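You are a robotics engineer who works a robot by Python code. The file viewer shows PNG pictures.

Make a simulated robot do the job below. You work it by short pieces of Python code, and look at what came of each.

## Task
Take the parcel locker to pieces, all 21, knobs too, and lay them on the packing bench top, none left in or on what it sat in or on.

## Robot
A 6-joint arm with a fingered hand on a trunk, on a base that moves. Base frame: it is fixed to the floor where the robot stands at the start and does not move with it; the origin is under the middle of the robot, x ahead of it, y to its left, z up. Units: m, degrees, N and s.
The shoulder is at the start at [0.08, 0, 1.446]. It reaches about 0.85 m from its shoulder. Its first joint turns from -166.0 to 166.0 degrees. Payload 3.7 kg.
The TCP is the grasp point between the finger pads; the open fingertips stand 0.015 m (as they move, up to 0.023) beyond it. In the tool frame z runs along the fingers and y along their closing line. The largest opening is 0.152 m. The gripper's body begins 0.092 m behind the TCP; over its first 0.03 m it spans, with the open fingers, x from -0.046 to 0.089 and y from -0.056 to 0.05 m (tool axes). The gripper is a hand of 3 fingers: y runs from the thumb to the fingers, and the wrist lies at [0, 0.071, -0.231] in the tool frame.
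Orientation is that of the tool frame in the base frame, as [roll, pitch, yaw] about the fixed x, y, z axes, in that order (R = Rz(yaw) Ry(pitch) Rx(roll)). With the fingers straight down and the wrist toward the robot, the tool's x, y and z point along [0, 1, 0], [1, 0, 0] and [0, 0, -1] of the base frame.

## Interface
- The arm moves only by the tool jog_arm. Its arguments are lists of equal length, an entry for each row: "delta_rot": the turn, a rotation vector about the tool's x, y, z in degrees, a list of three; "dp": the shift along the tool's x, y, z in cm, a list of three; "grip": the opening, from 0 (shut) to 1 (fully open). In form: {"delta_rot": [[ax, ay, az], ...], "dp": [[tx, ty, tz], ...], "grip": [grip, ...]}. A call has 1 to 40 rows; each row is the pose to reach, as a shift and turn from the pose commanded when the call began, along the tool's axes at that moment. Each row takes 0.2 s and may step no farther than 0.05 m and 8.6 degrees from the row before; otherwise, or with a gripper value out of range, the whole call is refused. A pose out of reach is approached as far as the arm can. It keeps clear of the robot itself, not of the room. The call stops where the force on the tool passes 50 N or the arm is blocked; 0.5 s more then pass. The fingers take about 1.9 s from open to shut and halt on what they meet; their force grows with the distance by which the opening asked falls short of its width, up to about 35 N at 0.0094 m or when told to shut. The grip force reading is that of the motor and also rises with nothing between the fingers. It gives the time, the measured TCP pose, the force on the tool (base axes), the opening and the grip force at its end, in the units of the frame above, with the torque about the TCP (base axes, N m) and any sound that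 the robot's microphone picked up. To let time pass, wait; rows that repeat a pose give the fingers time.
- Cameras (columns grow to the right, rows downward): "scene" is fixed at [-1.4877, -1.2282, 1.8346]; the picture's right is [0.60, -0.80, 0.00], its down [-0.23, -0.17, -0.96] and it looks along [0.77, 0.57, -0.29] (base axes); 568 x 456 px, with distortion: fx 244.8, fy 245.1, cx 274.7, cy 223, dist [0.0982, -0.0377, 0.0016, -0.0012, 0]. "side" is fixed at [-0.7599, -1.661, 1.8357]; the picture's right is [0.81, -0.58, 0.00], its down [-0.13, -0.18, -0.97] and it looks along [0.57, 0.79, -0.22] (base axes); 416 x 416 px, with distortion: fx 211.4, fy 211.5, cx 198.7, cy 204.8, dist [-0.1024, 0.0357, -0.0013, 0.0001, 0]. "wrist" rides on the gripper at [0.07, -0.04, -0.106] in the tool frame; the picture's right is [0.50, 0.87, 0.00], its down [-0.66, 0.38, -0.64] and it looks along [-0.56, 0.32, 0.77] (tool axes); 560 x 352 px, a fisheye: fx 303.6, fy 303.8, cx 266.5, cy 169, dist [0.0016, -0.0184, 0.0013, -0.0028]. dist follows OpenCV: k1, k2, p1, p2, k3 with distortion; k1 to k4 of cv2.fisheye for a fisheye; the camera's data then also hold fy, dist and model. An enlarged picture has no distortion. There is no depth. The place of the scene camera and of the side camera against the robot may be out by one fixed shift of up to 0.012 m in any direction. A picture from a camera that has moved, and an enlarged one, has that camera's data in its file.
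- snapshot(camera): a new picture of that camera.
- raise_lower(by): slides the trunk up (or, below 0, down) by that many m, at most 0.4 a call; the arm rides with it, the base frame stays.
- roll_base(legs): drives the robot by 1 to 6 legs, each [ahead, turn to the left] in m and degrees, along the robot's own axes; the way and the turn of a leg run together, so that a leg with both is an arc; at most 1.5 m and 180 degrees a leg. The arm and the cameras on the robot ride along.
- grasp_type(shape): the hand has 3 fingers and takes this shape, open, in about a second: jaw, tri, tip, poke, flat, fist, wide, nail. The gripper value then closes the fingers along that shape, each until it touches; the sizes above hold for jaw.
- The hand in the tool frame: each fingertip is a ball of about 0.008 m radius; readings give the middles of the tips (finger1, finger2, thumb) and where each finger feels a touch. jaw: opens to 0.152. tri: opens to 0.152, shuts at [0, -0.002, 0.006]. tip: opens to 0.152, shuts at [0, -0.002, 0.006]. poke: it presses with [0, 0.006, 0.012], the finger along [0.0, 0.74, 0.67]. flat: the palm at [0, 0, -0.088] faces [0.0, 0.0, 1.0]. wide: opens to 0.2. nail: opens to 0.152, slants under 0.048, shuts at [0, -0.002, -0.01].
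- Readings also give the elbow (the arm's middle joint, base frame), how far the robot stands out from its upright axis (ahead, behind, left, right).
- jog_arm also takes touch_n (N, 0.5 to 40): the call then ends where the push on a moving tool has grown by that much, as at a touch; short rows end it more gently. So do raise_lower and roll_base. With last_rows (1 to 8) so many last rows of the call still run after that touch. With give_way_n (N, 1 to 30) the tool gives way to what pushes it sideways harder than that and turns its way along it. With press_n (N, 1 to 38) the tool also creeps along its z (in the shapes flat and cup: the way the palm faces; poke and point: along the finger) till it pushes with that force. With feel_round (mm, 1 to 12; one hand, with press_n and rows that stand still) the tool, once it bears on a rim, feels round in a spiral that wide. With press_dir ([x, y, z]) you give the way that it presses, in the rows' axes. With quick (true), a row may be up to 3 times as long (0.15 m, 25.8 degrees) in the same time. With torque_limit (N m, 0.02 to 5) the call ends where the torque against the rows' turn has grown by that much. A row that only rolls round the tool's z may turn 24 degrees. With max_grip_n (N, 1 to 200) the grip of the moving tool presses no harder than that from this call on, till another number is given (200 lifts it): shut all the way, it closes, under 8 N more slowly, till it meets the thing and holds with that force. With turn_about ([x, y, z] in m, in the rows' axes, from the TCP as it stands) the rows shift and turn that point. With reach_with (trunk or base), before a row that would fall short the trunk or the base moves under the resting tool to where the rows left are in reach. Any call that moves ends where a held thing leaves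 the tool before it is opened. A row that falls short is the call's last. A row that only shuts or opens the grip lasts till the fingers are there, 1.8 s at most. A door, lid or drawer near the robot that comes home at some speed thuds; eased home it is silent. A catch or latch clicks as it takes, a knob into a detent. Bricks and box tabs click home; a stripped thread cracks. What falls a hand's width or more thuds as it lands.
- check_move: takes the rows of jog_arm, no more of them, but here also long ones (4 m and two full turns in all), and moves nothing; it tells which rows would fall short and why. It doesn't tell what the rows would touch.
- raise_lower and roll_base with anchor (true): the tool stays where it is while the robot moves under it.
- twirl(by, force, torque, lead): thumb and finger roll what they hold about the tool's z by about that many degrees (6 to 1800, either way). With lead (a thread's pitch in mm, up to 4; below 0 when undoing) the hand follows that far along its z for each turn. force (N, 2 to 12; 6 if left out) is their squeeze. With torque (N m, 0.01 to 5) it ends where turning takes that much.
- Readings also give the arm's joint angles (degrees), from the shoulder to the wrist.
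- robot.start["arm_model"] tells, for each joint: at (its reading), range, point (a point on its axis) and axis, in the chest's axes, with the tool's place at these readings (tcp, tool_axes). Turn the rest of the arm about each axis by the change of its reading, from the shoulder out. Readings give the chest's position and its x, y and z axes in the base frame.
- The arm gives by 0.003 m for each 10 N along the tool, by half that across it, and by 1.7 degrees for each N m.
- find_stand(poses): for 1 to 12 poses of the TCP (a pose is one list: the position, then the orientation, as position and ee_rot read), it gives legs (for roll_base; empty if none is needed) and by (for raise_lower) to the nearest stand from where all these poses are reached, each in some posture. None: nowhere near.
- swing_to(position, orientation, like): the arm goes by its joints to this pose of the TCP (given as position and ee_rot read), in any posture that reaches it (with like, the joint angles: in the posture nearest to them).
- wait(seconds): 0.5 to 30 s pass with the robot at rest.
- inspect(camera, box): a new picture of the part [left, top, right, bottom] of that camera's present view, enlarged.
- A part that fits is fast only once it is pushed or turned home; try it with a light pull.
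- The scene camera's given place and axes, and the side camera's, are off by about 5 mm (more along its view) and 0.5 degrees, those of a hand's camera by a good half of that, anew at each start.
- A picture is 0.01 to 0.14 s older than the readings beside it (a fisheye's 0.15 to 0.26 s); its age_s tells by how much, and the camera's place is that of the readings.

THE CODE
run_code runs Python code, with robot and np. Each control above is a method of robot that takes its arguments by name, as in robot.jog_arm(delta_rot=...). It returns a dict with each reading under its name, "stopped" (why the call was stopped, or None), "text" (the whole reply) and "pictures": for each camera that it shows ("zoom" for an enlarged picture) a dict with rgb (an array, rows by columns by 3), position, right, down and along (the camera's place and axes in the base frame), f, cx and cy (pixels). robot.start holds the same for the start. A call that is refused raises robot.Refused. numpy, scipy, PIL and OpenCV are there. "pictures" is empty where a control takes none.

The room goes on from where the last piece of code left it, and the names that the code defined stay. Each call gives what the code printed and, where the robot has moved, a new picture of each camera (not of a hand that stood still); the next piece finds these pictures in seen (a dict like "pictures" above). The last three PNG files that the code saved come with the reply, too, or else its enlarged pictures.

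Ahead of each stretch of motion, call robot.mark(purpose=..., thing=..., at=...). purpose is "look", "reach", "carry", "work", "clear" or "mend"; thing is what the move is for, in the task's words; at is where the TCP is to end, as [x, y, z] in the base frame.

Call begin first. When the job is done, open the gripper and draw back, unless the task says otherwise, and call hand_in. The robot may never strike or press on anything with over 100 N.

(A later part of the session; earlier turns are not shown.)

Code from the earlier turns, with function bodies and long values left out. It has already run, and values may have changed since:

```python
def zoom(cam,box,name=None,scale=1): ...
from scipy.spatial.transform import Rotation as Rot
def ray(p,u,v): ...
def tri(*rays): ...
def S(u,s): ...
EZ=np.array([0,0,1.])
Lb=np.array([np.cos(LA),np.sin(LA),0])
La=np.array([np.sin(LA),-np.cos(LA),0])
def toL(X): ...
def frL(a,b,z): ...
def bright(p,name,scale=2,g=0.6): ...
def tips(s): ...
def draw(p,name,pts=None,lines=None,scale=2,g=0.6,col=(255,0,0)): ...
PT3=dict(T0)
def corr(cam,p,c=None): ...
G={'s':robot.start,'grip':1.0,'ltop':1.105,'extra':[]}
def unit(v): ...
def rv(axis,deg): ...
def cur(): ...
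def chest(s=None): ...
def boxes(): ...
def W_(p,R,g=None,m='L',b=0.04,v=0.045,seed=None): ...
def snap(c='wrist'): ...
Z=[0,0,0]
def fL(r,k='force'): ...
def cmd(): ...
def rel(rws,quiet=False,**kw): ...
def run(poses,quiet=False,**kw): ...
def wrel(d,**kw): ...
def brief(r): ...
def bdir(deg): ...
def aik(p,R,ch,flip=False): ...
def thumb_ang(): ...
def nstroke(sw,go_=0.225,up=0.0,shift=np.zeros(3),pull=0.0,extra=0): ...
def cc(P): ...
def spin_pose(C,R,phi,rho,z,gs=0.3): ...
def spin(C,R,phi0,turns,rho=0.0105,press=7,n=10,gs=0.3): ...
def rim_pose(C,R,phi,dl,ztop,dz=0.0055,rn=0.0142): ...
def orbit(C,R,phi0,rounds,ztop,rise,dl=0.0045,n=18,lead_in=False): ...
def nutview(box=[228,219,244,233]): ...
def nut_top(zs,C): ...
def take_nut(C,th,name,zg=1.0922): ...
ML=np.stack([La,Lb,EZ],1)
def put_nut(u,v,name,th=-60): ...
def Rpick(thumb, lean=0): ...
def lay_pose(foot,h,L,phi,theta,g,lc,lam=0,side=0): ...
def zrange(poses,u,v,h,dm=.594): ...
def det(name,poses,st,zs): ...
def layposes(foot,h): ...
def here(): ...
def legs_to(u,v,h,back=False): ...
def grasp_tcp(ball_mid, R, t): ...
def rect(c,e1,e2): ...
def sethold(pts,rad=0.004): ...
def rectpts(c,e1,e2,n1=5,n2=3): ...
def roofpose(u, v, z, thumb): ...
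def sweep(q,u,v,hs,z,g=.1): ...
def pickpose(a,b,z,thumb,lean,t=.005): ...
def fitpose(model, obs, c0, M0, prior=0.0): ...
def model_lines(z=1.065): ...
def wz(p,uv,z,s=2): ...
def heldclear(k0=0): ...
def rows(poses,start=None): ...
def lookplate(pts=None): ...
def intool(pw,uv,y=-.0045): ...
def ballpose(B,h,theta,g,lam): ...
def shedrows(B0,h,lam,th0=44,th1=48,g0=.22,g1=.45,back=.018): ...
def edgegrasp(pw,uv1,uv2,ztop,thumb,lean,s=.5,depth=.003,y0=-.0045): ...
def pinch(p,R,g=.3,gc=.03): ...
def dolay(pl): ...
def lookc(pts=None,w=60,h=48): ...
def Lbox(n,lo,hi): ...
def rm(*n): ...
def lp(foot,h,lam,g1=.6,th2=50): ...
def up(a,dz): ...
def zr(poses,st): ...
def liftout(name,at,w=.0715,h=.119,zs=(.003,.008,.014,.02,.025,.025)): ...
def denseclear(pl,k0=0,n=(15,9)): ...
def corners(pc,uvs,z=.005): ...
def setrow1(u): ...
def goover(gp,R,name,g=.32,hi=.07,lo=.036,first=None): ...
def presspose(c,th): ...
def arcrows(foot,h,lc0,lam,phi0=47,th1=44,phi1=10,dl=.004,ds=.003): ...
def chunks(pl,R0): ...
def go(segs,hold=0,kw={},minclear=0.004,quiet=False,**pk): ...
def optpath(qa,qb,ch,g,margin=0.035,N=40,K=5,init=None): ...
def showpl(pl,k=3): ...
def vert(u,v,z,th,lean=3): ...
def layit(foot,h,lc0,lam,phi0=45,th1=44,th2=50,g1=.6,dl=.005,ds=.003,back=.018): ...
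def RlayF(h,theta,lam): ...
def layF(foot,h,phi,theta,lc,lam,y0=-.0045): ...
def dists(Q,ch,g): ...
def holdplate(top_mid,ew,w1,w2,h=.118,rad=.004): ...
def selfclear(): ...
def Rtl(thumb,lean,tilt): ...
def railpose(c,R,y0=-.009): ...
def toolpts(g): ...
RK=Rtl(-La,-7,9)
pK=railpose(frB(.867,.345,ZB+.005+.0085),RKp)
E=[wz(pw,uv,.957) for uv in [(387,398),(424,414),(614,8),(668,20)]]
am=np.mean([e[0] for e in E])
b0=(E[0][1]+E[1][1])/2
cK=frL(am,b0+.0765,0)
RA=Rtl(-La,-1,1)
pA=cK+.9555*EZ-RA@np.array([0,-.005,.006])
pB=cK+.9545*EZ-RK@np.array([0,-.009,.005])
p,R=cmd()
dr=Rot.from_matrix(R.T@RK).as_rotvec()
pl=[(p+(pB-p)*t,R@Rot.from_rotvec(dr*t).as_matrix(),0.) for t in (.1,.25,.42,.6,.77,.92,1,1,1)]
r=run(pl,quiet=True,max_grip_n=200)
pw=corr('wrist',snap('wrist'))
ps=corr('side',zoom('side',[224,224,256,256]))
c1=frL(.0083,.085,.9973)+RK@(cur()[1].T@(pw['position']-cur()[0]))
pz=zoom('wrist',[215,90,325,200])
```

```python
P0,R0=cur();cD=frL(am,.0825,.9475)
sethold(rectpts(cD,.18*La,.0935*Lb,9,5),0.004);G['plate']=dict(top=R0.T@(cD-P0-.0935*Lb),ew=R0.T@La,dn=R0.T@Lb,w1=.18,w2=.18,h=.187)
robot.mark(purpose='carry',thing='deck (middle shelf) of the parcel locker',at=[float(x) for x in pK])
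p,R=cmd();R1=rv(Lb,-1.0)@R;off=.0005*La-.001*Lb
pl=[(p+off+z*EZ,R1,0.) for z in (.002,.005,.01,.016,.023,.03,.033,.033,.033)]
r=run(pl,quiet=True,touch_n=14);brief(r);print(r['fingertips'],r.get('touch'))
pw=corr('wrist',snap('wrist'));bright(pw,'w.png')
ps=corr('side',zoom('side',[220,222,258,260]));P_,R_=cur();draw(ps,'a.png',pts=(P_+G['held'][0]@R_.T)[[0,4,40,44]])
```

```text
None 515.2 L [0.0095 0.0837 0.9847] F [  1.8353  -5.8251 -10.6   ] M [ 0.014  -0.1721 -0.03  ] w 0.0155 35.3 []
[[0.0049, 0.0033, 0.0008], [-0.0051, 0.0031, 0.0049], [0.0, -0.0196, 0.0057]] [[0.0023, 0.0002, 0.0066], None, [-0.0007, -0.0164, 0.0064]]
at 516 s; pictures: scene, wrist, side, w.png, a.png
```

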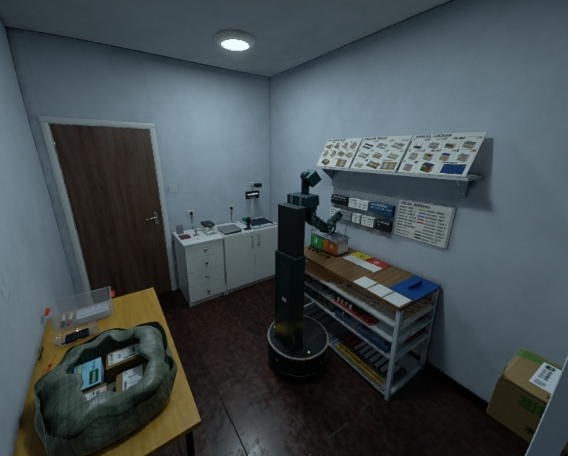

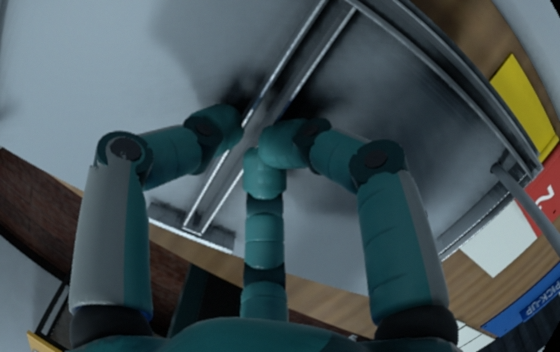

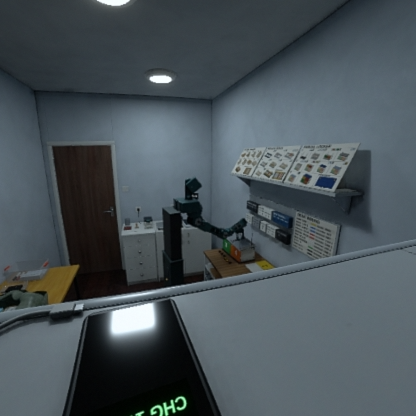

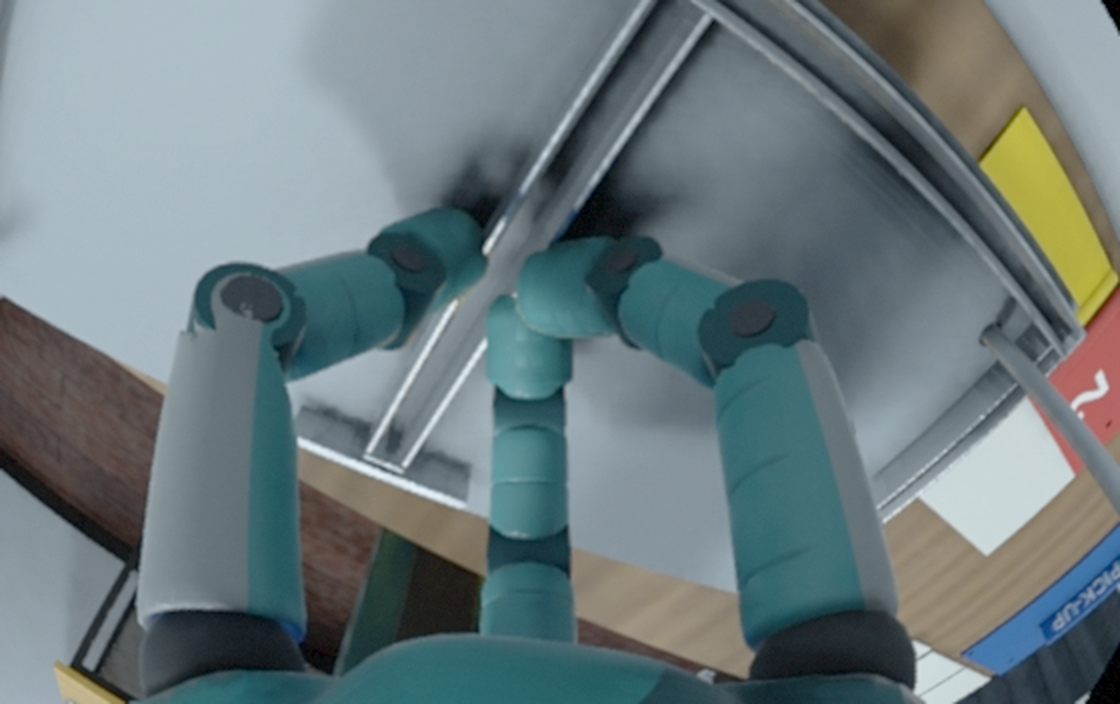

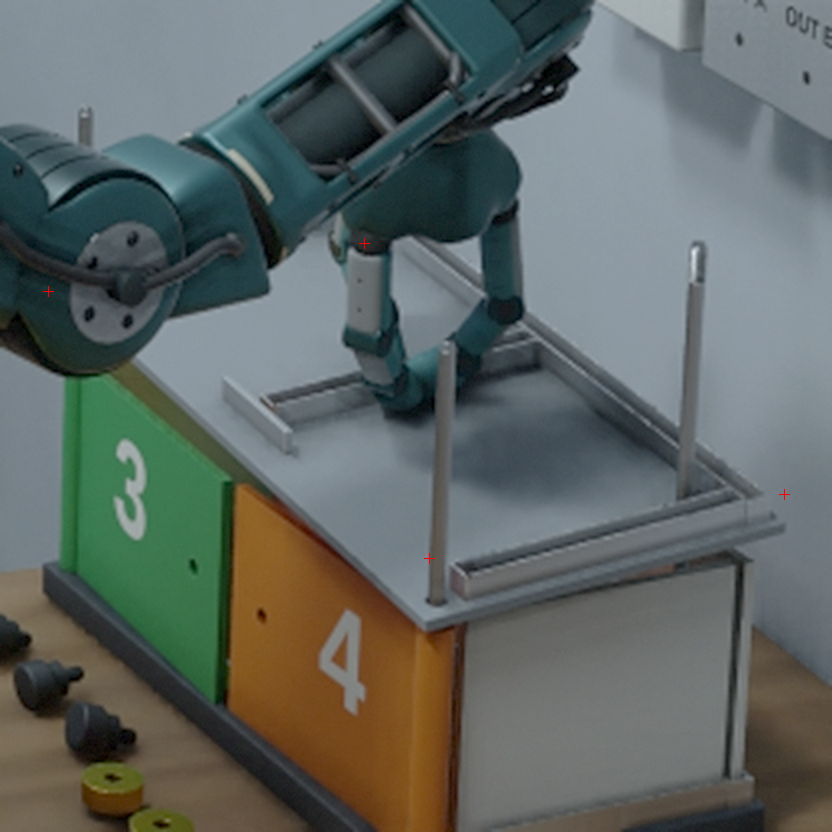

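```python
P_,R_=cur();print(np.degrees(Rot.from_matrix(R_@R0.T).as_rotvec())@ML,np.degrees(Rot.from_matrix(cmd()[1]@R0.T).as_rotvec())@ML,toL(cmd()[0]))
H=(P_+G['held'][0]@R_.T)[[0,4,40,44]];K=np.array([PT3[k] for k in ('baseFLb','baseFRb','baseBRb','rodFR','nutR','nutL','rodFL')])
ps=corr('side',zoom('side',[218,220,262,264]));draw(ps,'a.png',pts=np.vstack([H,K]),scale=2.5)
pc=corr('scene',zoom('scene',[305,215,360,259]));draw(pc,'b.png',pts=np.vstack([H,K]))
```

```text
[-0.4121 -0.8889 -0.0003] [ 0.3215 -0.6414 -0.2267] [0.0067 0.0859 0.991 ]
at 516 s; pictures: a.png, b.png
```

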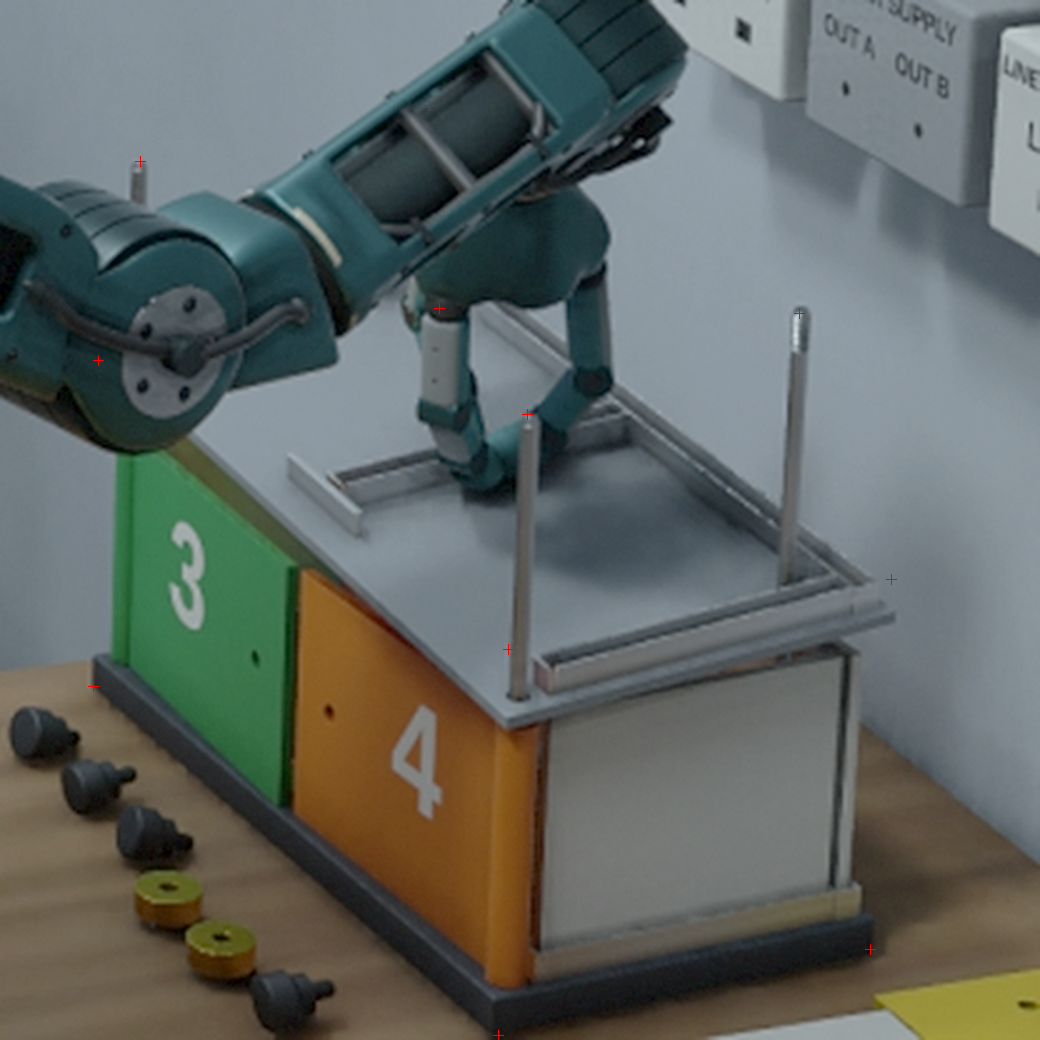

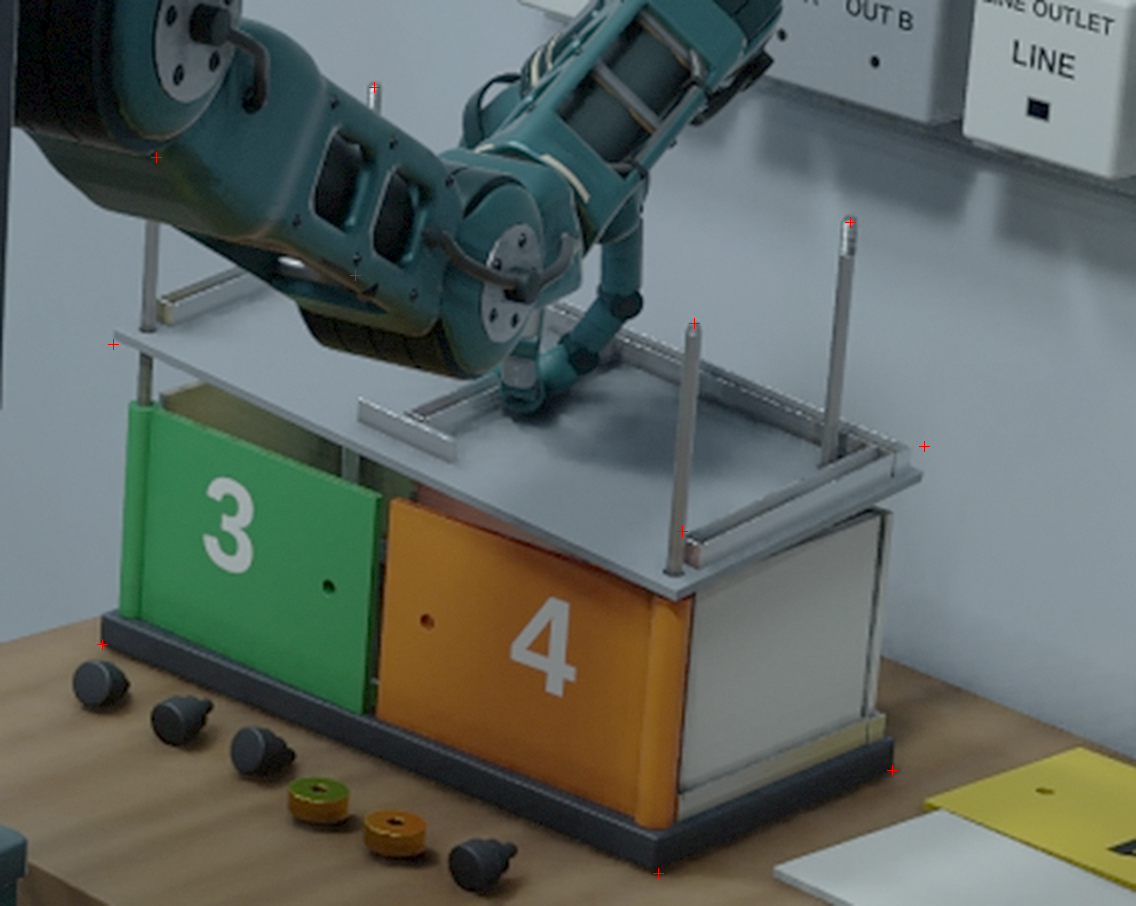

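```python
robot.mark(purpose='mend',thing='deck (middle shelf) of the parcel locker',at=[float(x) for x in cur()[0]])
p,R=cmd();pm=cur()[0];R2=rv(La,-2.5)@rv(Lb,-3.0)@R
p2=frL(.0085,.0842,.9855);dr=Rot.from_matrix(R.T@R2).as_rotvec()
pl=[(p+(p2-p)*t,R@Rot.from_rotvec(dr*s).as_matrix(),0.) for t,s in ((.5,.1),(1,.4),(1,.8),(1,1),(1,1),(1,1),(1,1))]
r=run(pl,quiet=True);brief(r);print(fL(r,'mean force'),r['fingertips'],r.get('touch'))
def deckpic():
    P_,R_=cur();H=(P_+G['held'][0]@R_.T)[[0,4,40,44]]
    pc=corr('scene',zoom('scene',[305,210,360,254]));draw(pc,'b.png',pts=np.vstack([H,K]))
    pw=corr('wrist',snap('wrist'));bright(pw,'w.png');return pc,pw
pc,pw=deckpic()
```

```text
None 518.0 L [0.009  0.0838 0.9851] F [-1.6678 -2.7108 -2.4   ] M [ 0.0871  0.0228 -0.04  ] w 0.0155 35.0 []
[-1.4715 -2.4734 -2.39  ] [[0.0049, 0.0033, 0.0008], [-0.0051, 0.0031, 0.0049], [0.0, -0.0196, 0.0057]] [[0.0029, 0.0001, 0.0057], None, [0.0, -0.0157, 0.0063]]
at 518 s; pictures: scene, wrist, side, b.png, w.png
```

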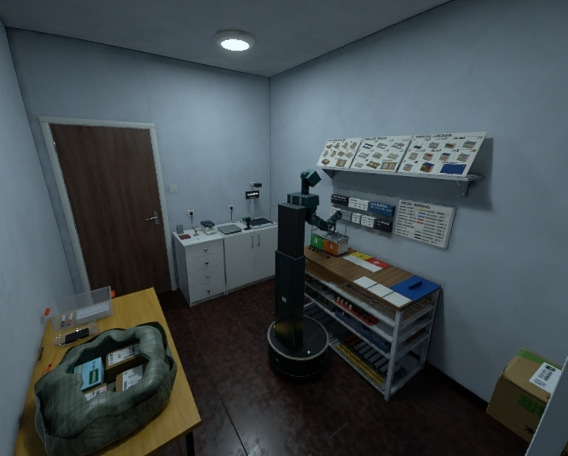

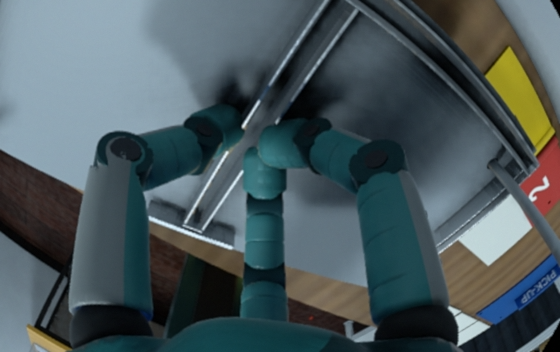

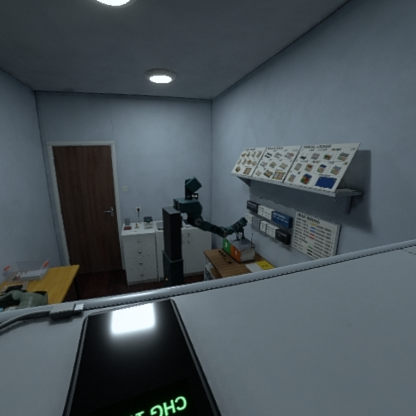

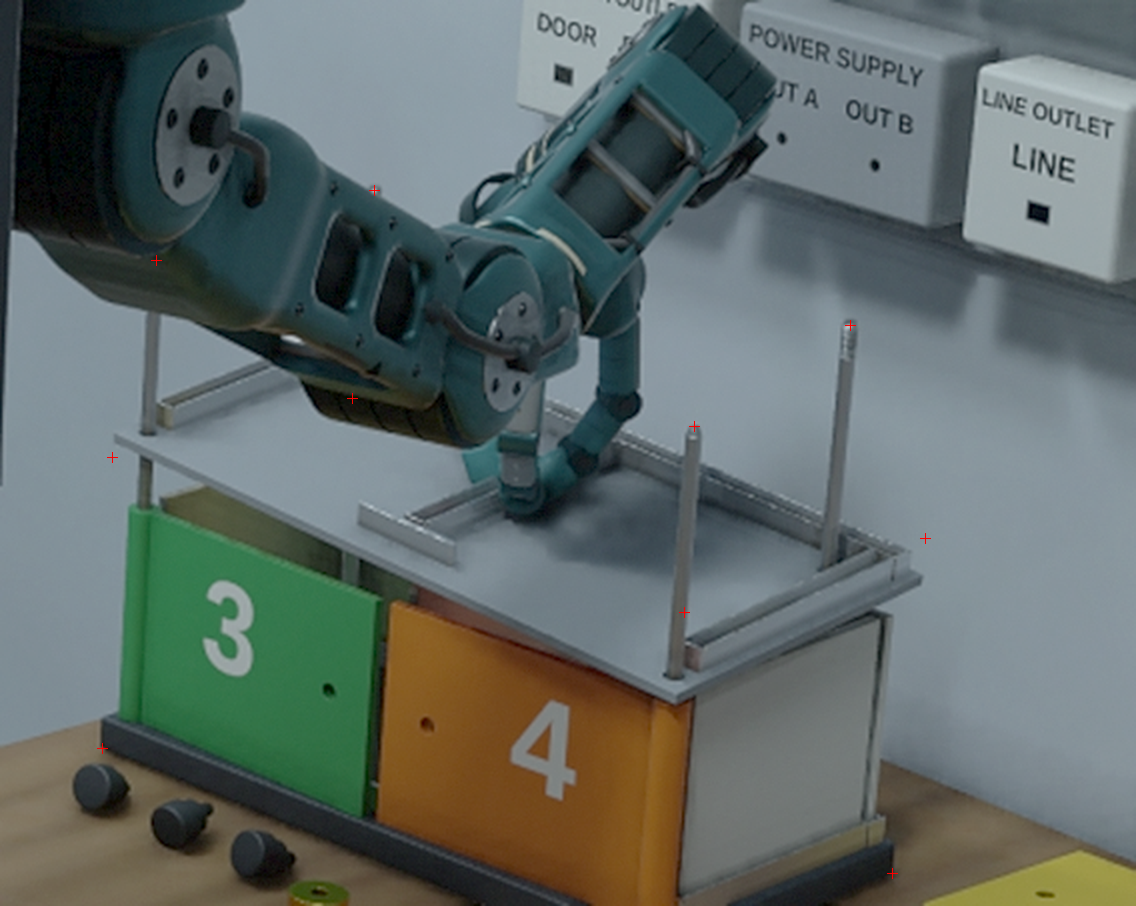

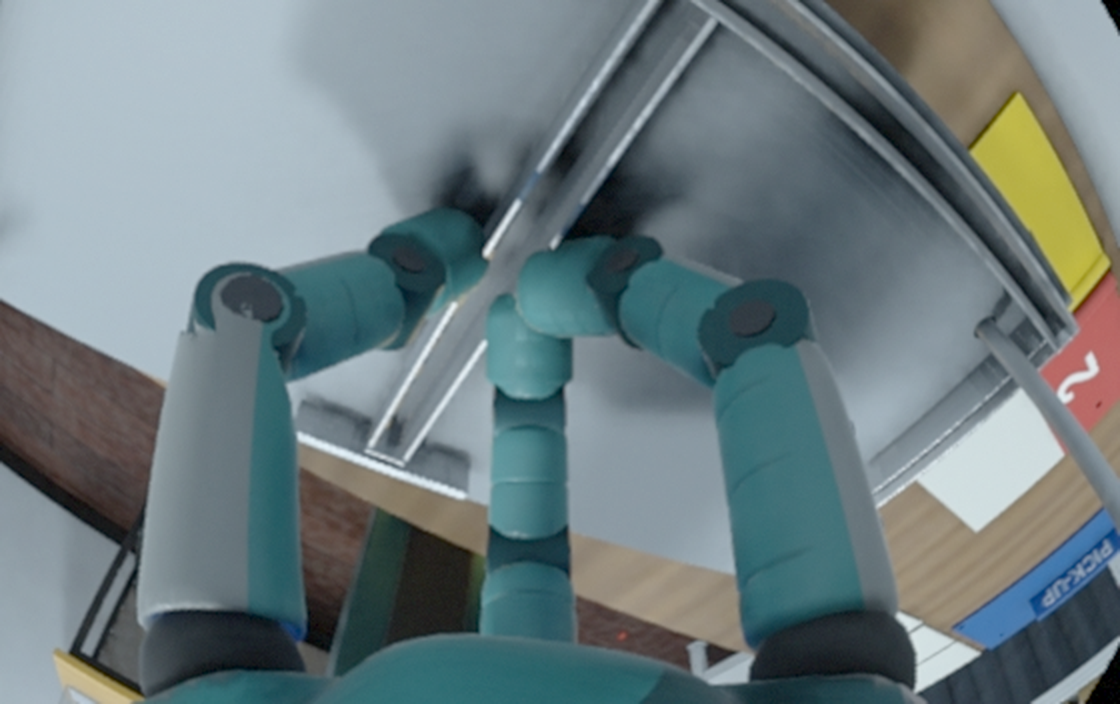

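```python
off=-.0008*La-.0014*Lb
r=wrel([off,off,off,off],quiet=True);print(fL(r,'mean force'))
robot.mark(purpose='carry',thing='deck (middle shelf) of the parcel locker',at=[float(x) for x in pK])
r=wrel([z*EZ for z in (.003,.007,.012,.018,.024,.03,.036,.04)],quiet=True,give_way_n=1.5,touch_n=9);brief(r);print(r['fingertips'],r.get('touch'));print(r['text'][:300])
pc,pw=deckpic()
```

```text
[-0.1611 -1.4377 -0.52  ]
stopped in row 3: the force on the tool changed by as much as was asked; the commanded pose now lies on the row's line, as far along as the tool got 520.4 L [0.0083 0.0834 0.9868] F [ 1.1148  0.0851 -4.1   ] M [ 0.0712 -0.0744 -0.02  ] w 0.0155 35.0 []
[[0.0049, 0.0033, 0.0008], [-0.0051, 0.0031, 0.0049], [0.0, -0.0196, 0.0057]] [[0.0027, 0.0, 0.0064], None, [-0.0006, -0.0151, 0.0062]]
time: 520.4
position: [0.7715, -0.2499, 0.9868]
ee_rot: [-174.9, -4.7, -15.0]
force: [-0.2, -1.1, -4.1]
moment: [-0.09, -0.05, -0.02]
width: 0.0155
finger_force: 35.0
shape: jaw
fingertips: [[0.0049, 0.0033, 0.0008], [-0.0051, 0.0031, 0.0049], [0.0, -0.0196, 0.0057]]
touch: [[0.0027, 0.0, 0.0064], -
at 520 s; pictures: scene, wrist, side, b.png, w.png
```

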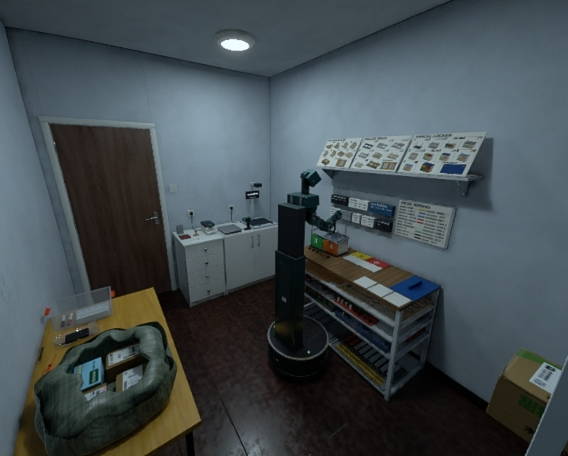

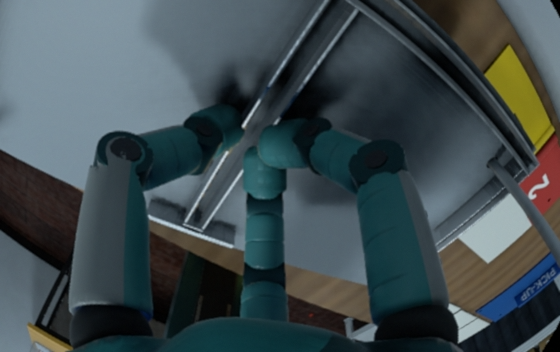

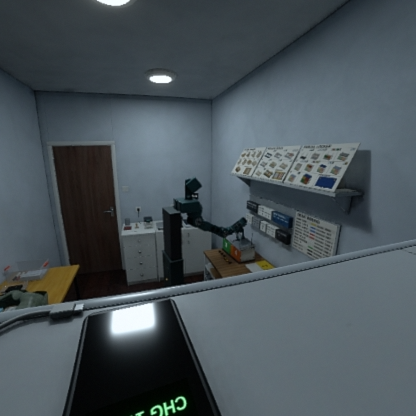

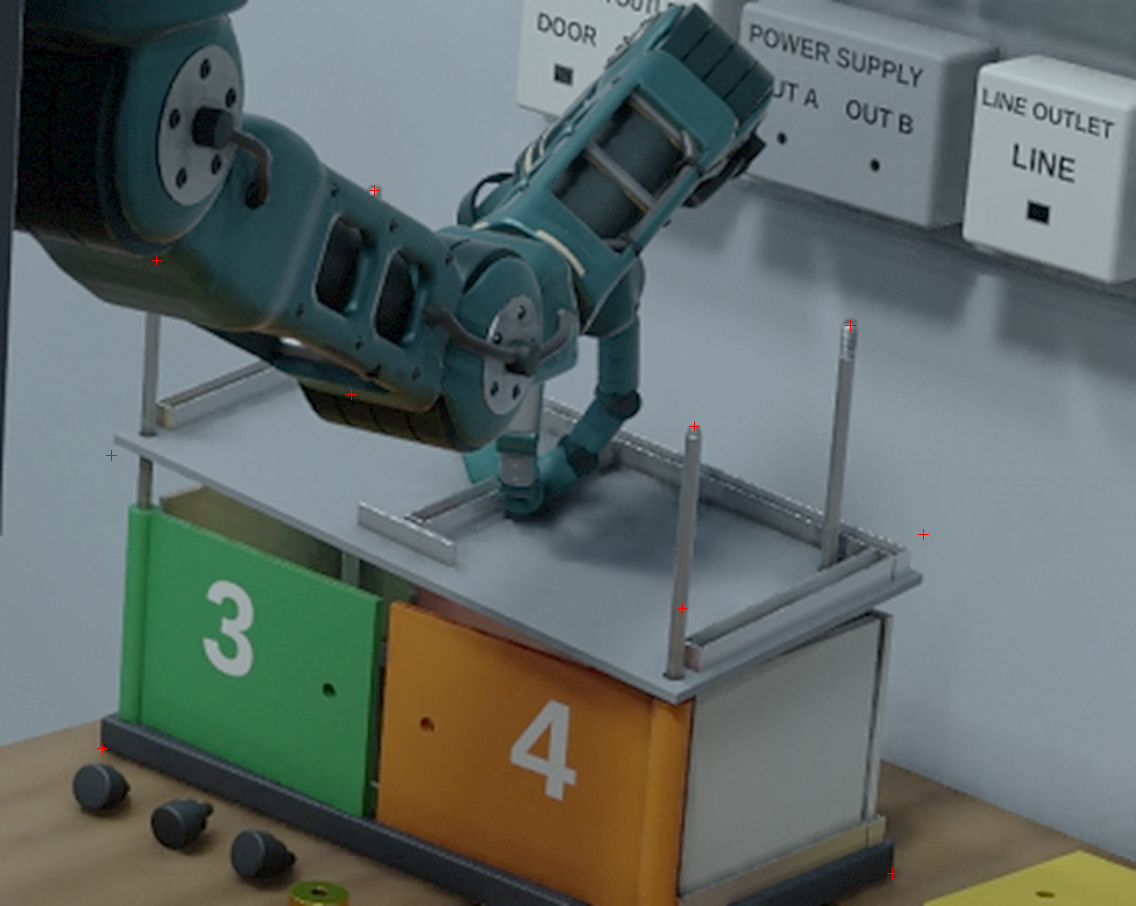

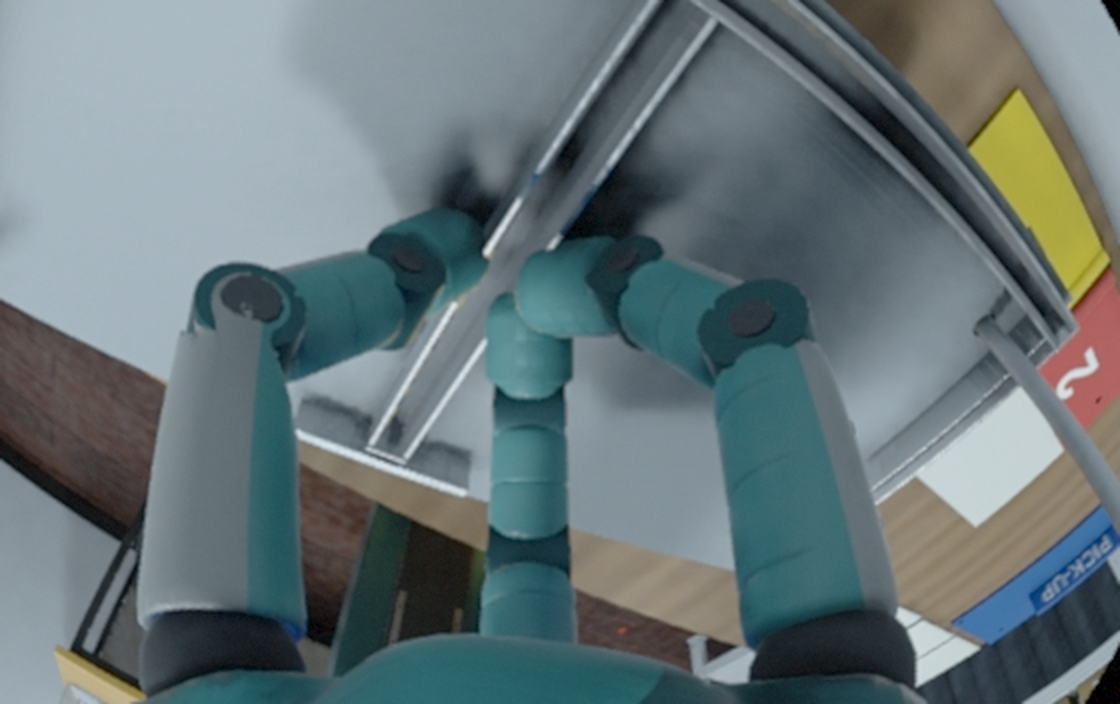

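```python
robot.mark(purpose='mend',thing='deck (middle shelf) of the parcel locker',at=[float(x) for x in pB])
R3=Rtl(-La,-2.5,2.5);p3=frL(am+.0005,b0+.075,.9568)-R3@np.array([0,-.0085,.005]);print(toL(p3))
p,R=cmd();dr=Rot.from_matrix(R.T@R3).as_rotvec()
pl=[(p+(p3-p)*t,R@Rot.from_rotvec(dr*min(1,t*2)).as_matrix(),0.) for t in (.1,.25,.42,.6,.76,.9,1,1,1,1)]
r=run(pl,quiet=True,touch_n=22);brief(r);print(r.get('mean force') and fL(r,'mean force'),r['fingertips'],r.get('touch'),tips(r)[:,2])
pc,pw=deckpic()
```

```text
[0.0057 0.0858 0.9614]
stopped in row 6: the force on the tool changed by as much as was asked; the commanded pose now lies on the row's line, as far along as the tool got 522.1 L [0.008  0.0837 0.9861] F [ 3.0721 -5.8114  2.9   ] M [0.026  0.0585 0.    ] w 0.0168 35.3 []
None [[0.0049, 0.0033, 0.0008], [-0.0051, 0.0031, 0.0036], [0.0004, -0.019, 0.0054]] [[0.0032, 0.0003, 0.0061], None, [-0.0003, -0.0142, 0.0057]] [0.9854 0.9821 0.9817]
at 522 s; pictures: scene, wrist, side, b.png, w.png
```

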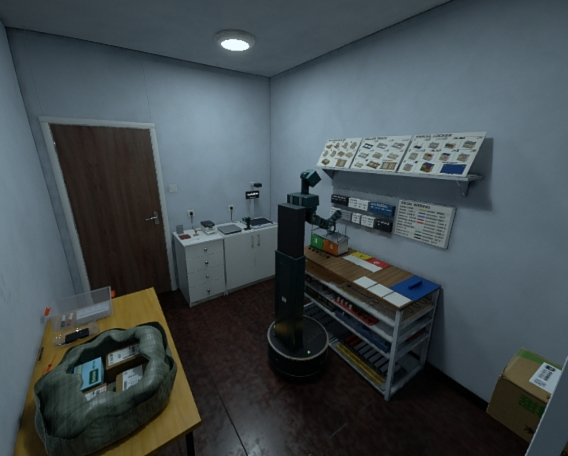

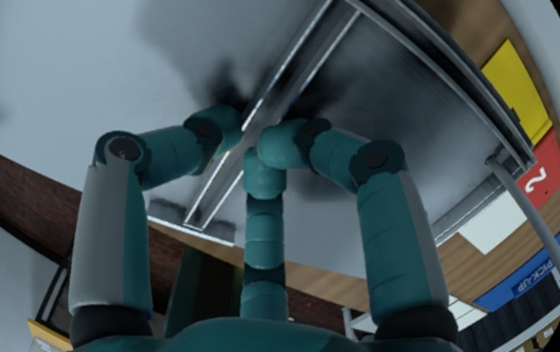

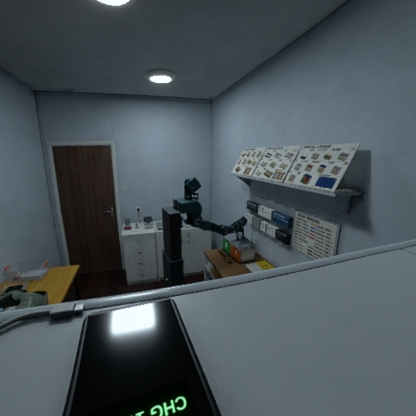

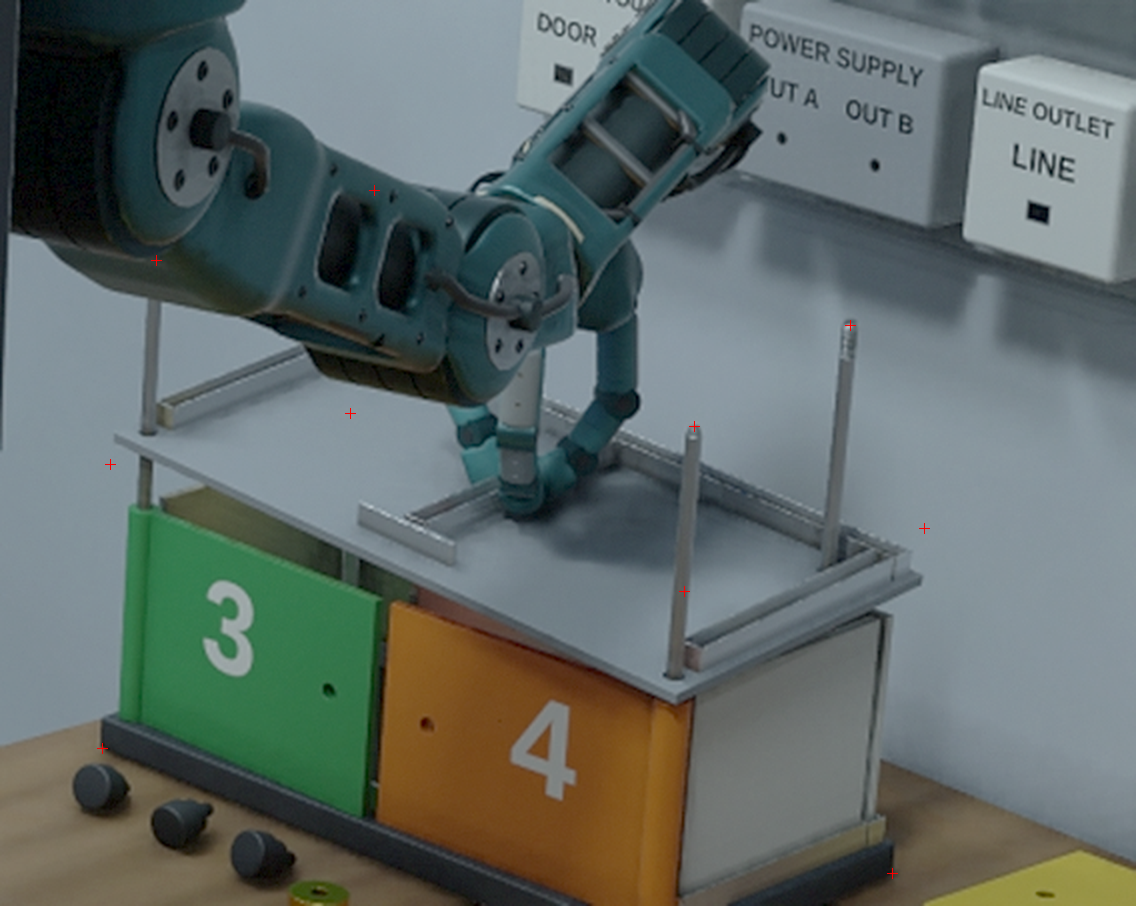

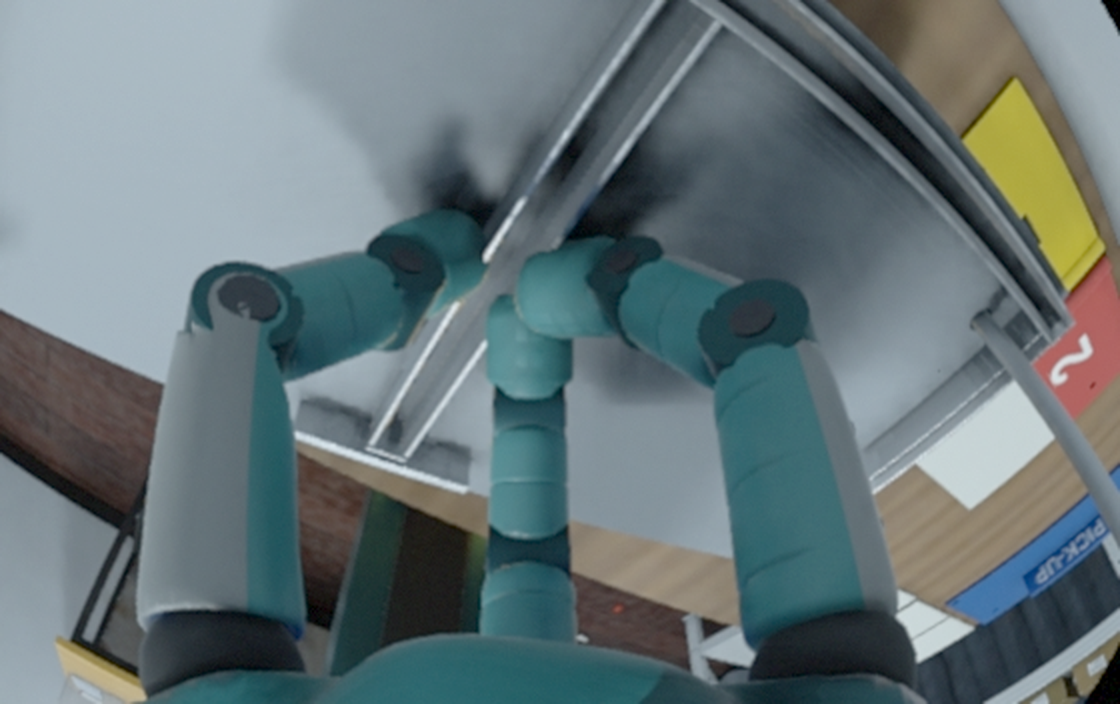

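```python
pz=zoom('wrist',[460,125,550,200]);bright(pz,'w.png',2,g=.7)
ps=corr('side',zoom('side',[218,224,260,266]));bright(ps,'a.png',2.5)
pc=corr('scene',zoom('scene',[308,222,338,246]));bright(pc,'b.png',2)
print(toL(cmd()[0]),toL(cur()[0]))
```

```text
[0.008  0.0837 0.9861] [0.008  0.0837 0.9861]
at 522 s; pictures: w.png, a.png, b.png
```

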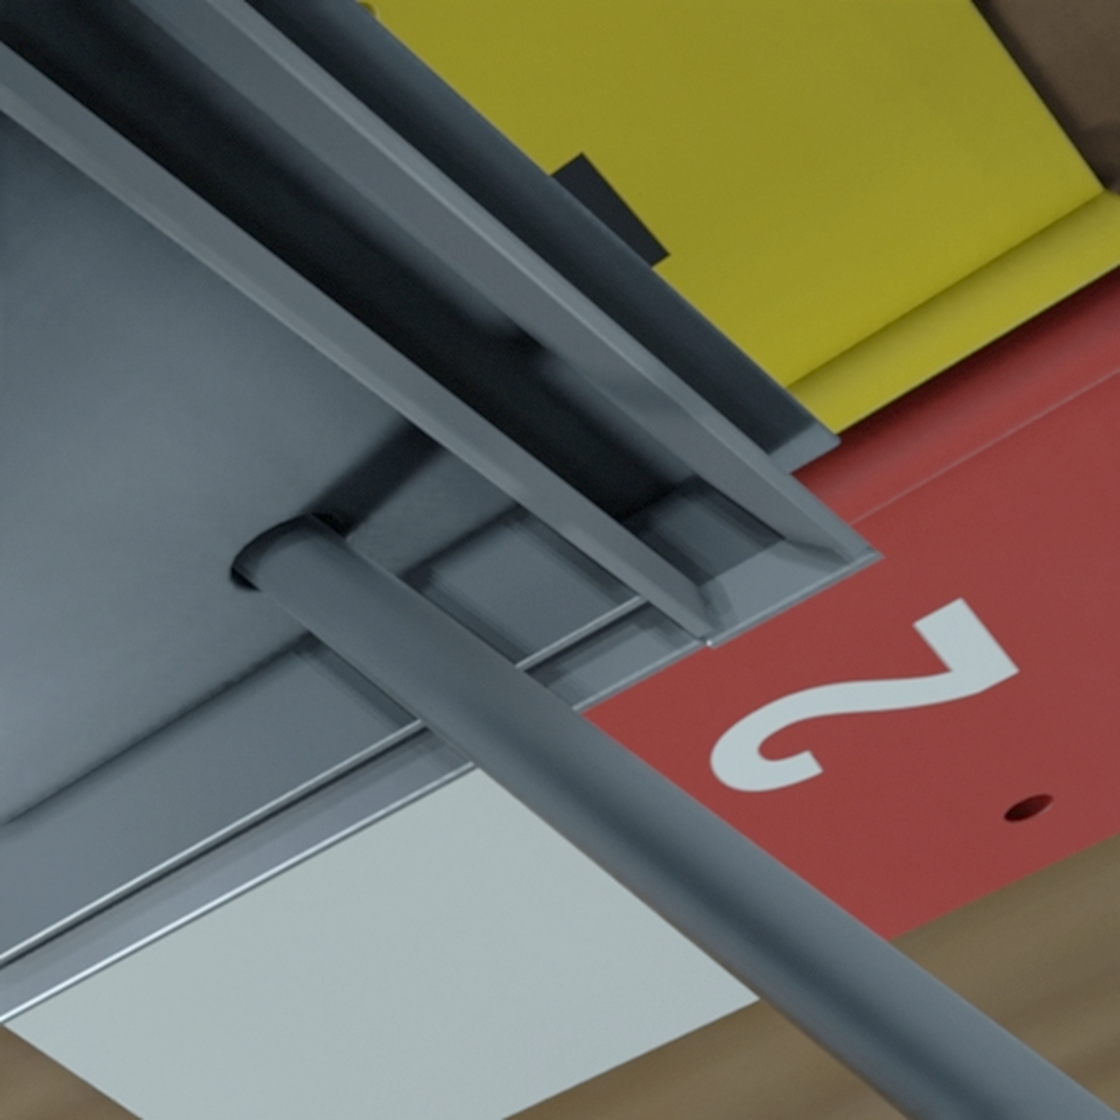

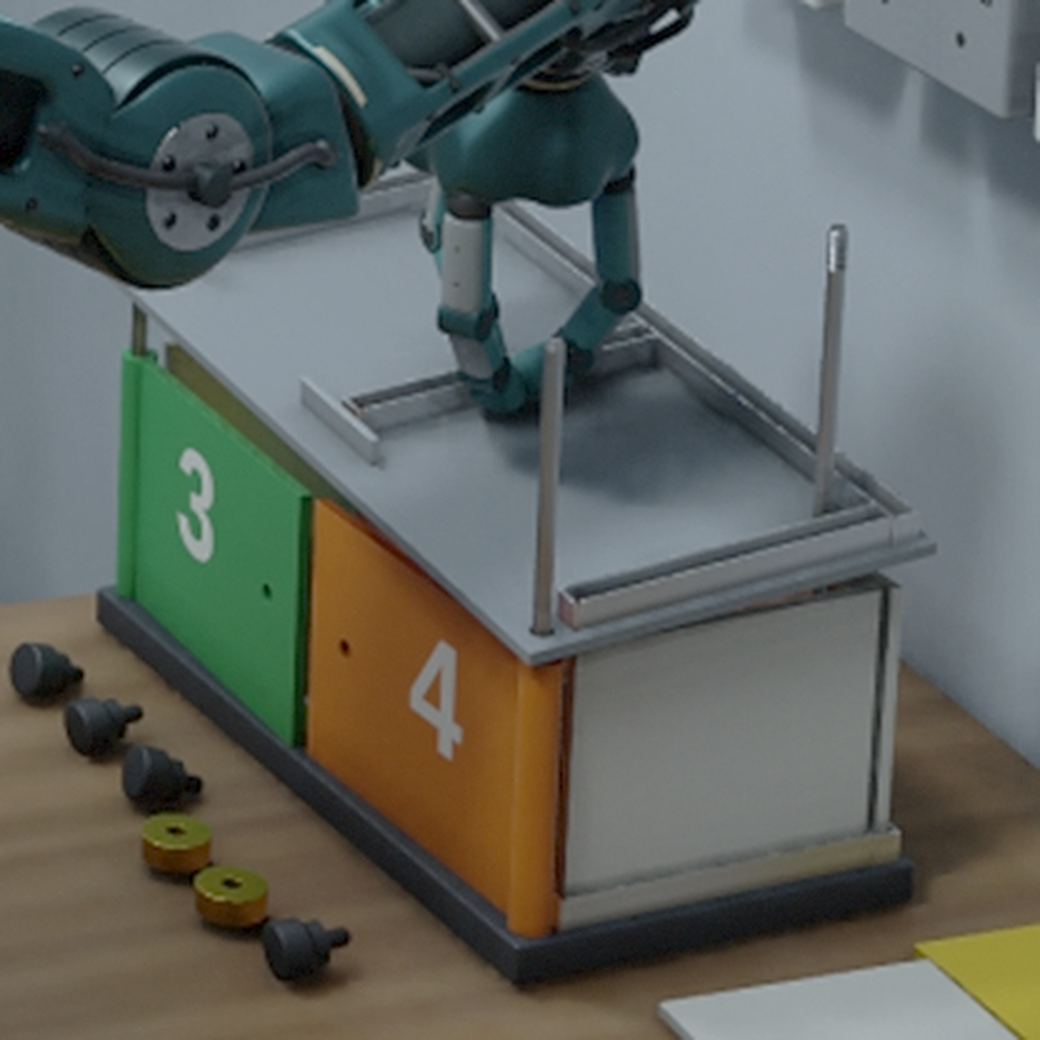

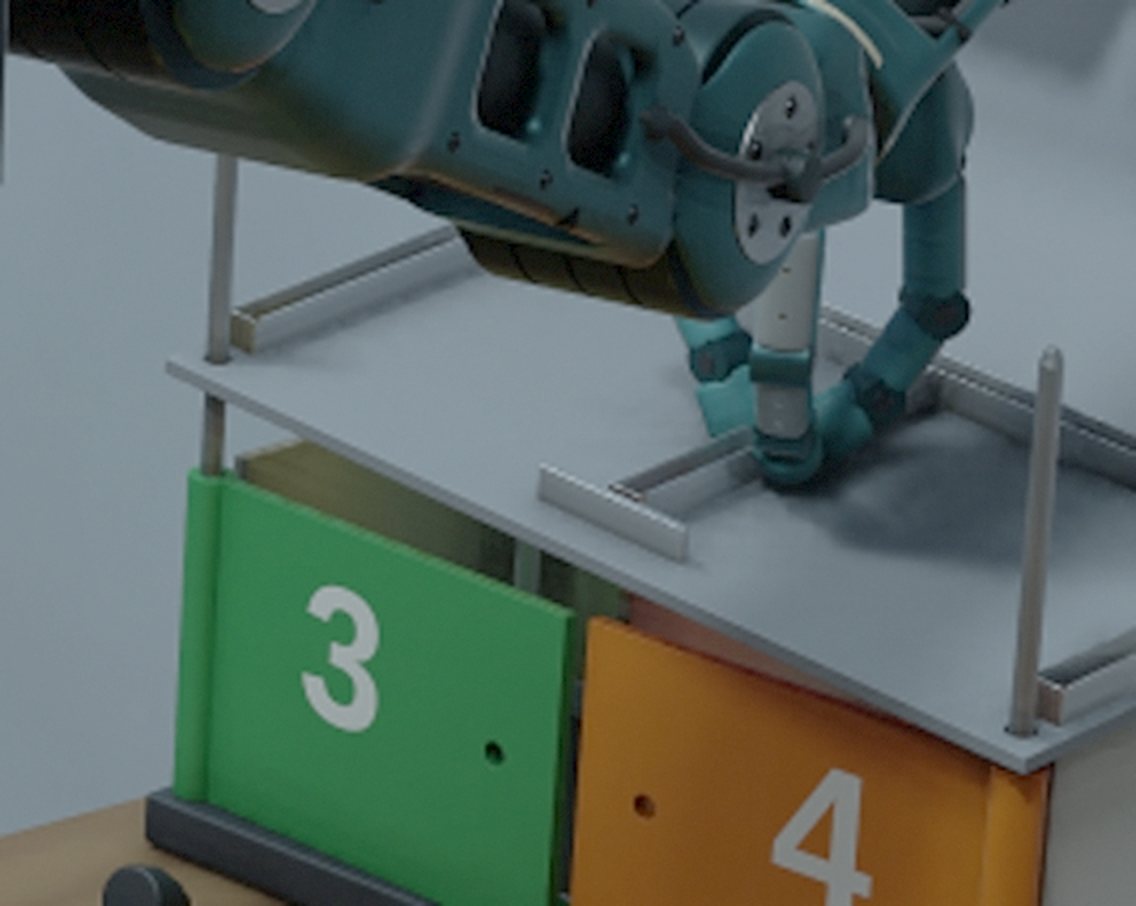

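```python
Hdeck=G['held'];Pdeck=G['plate'];G['held']=None
for th,ln in ((95,-15),(110,-15),(80,-15),(125,-15)):
    Rq=Rpick(bdir(th),ln);o=[]
    for z in (1.0,.961):
        pq=frL(-.10,.10,z);q,d=aik(pq,Rq,chest());D=dists(q[None],chest(),.05)[0][0]
        o.append((round(d,3),q[3:].round(),[(b[0],round(float(D[:,k].min()),3)) for k,b in enumerate(boxes()) if b[0].startswith('rod') and D[:,k].min()<.05]))
    print(th,ln,o)
```

```text
95 -15 [(np.float64(0.586), array([ 31., -75., 110.]), [('rodL', 0.021)]), (np.float64(0.594), array([ 32., -69., 106.]), [('rodL', -0.016)])]
110 -15 [(np.float64(0.599), array([ 38., -80.,  93.]), [('rodL', 0.022)]), (np.float64(0.607), array([ 40., -70.,  84.]), [('rodL', -0.007)])]
80 -15 [(np.float64(0.58), array([ 21., -70., 127.]), [('rodL', 0.023)]), (np.float64(0.588), array([ 22., -64., 124.]), [('rodFL', 0.047), ('rodL', -0.003)])]
Traceback (most recent call last):
  File "code172", line 6, in <module>
    pq=frL(-.10,.10,z);q,d=aik(pq,Rq,chest());D=dists(q[None],chest(),.05)[0][0]
                                                      ~^^^^^^
TypeError: 'NoneType' object is not subscriptable
at 522 s; pictures: none, as the robot has not moved
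```

```python
for th,ln in ((65,-10),(55,-10),(45,-10),(55,-15),(95,-28)):
    Rq=Rpick(bdir(th),ln);o=[]
    for z in (1.0,.961):
        pq=frL(-.10,.095,z);q,d=aik(pq,Rq,chest())
        if q is None: o.append(d);continue
        D=dists(q[None],chest(),.05)[0][0]
        o.append((round(float(d),3),q[3:].round(),[(b[0],round(float(D[:,k].min()),3)) for k,b in enumerate(boxes()) if b[0].startswith('rod') and D[:,k].min()<.05]))
    print(th,ln,o)
```

```text
65 -10 [(0.586, array([ 14., -67., 144.]), [('rodL', 0.019)]), (0.593, array([ 14., -60., 143.]), [('rodL', 0.019)])]
55 -10 [(0.587, array([  6., -65., 156.]), [('rodL', 0.013)]), (0.594, array([  6., -57., 155.]), [('rodFL', 0.047), ('rodL', 0.013)])]
45 -10 [(0.591, array([ -3., -63., 168.]), [('rodFL', 0.049), ('rodL', 0.008)]), (0.598, array([ -3., -55., 169.]), [('rodFL', 0.043), ('rodL', 0.008)])]
55 -15 [(0.581, array([  0., -65., 157.]), [('rodFL', 0.043), ('rodL', 0.015)]), (0.589, array([  0., -58., 157.]), [('rodFL', 0.038), ('rodL', 0.015)])]
95 -28 [(0.543, array([ 24., -74., 110.]), [('rodFL', 0.036), ('rodL', 0.038)]), (0.553, array([ 25., -69., 107.]), [('rodFL', 0.032), ('rodL', 0.016)])]
at 522 s; pictures: none, as the robot has not moved
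```

```python
Rq=Rpick(bdir(70),-12);pq=frL(-.094,.092,1.004)
robot.mark(purpose='mend',thing='deck (middle shelf) of the parcel locker',at=[float(x) for x in frL(-.094,.092,.962)])
r=rel([(Z,Z,.24)],quiet=True);brief(r);G['cmd']=None
p,R=cmd()
segs=[W_(p+.028*EZ,R,b=.015,v=.03),W_(pq+.012*EZ,Rq,g=.06,b=.008,v=.03),W_(pq,Rq)]
r=go(segs,w=7.5);brief(r)
ps=corr('side',zoom('side',[218,220,260,262]));draw(ps,'a.png',pts=tips(r),scale=2.5)
pw=corr('wrist',snap('wrist'));bright(pw,'w.png')
```

```text
None 524.1 L [0.0073 0.0869 0.9856] F [ 1.094  -0.2304  3.    ] M [0.023  0.1094 0.01  ] w 0.0467 0.0 []
{'n': 8, 'err': 0.0, 'margin': array([139.,  65.,  49., 123.,  22.,  32.]), 'clear': (0.034, 'cam/rodL', 7), 'free': None, 'minq5': 72, 'qend': array([-25.,  58.,  52.,  15., -72., 140.])}
{'stopped': None, 'time': 527.0, 'position': [0.807, -0.1514, 0.9995], 'force': [-0.2, -1.1, 0.3], 'moment': [0.0, 0.0, 0.01], 'width': 0.0105, 'finger_force': 0.0, 'joint angles': [-25.0, 58.9, 0.0, 50.4, 14.9, -70.9, 139.6]} L [-0.096   0.0928  0.9995] B [0.1078 0.3173 0.9995] chest z 1.3194
   joints allow a turn about the tool's z of : [20.0, -30.0]
   stops so far : 1
None 527.0 L [-0.096   0.0928  0.9995] F [1.1148 0.0851 0.3   ] M [0.   0.   0.01] w 0.0105 0.0 []
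at 527 s; pictures: scene, wrist, side, a.png, w.png
```

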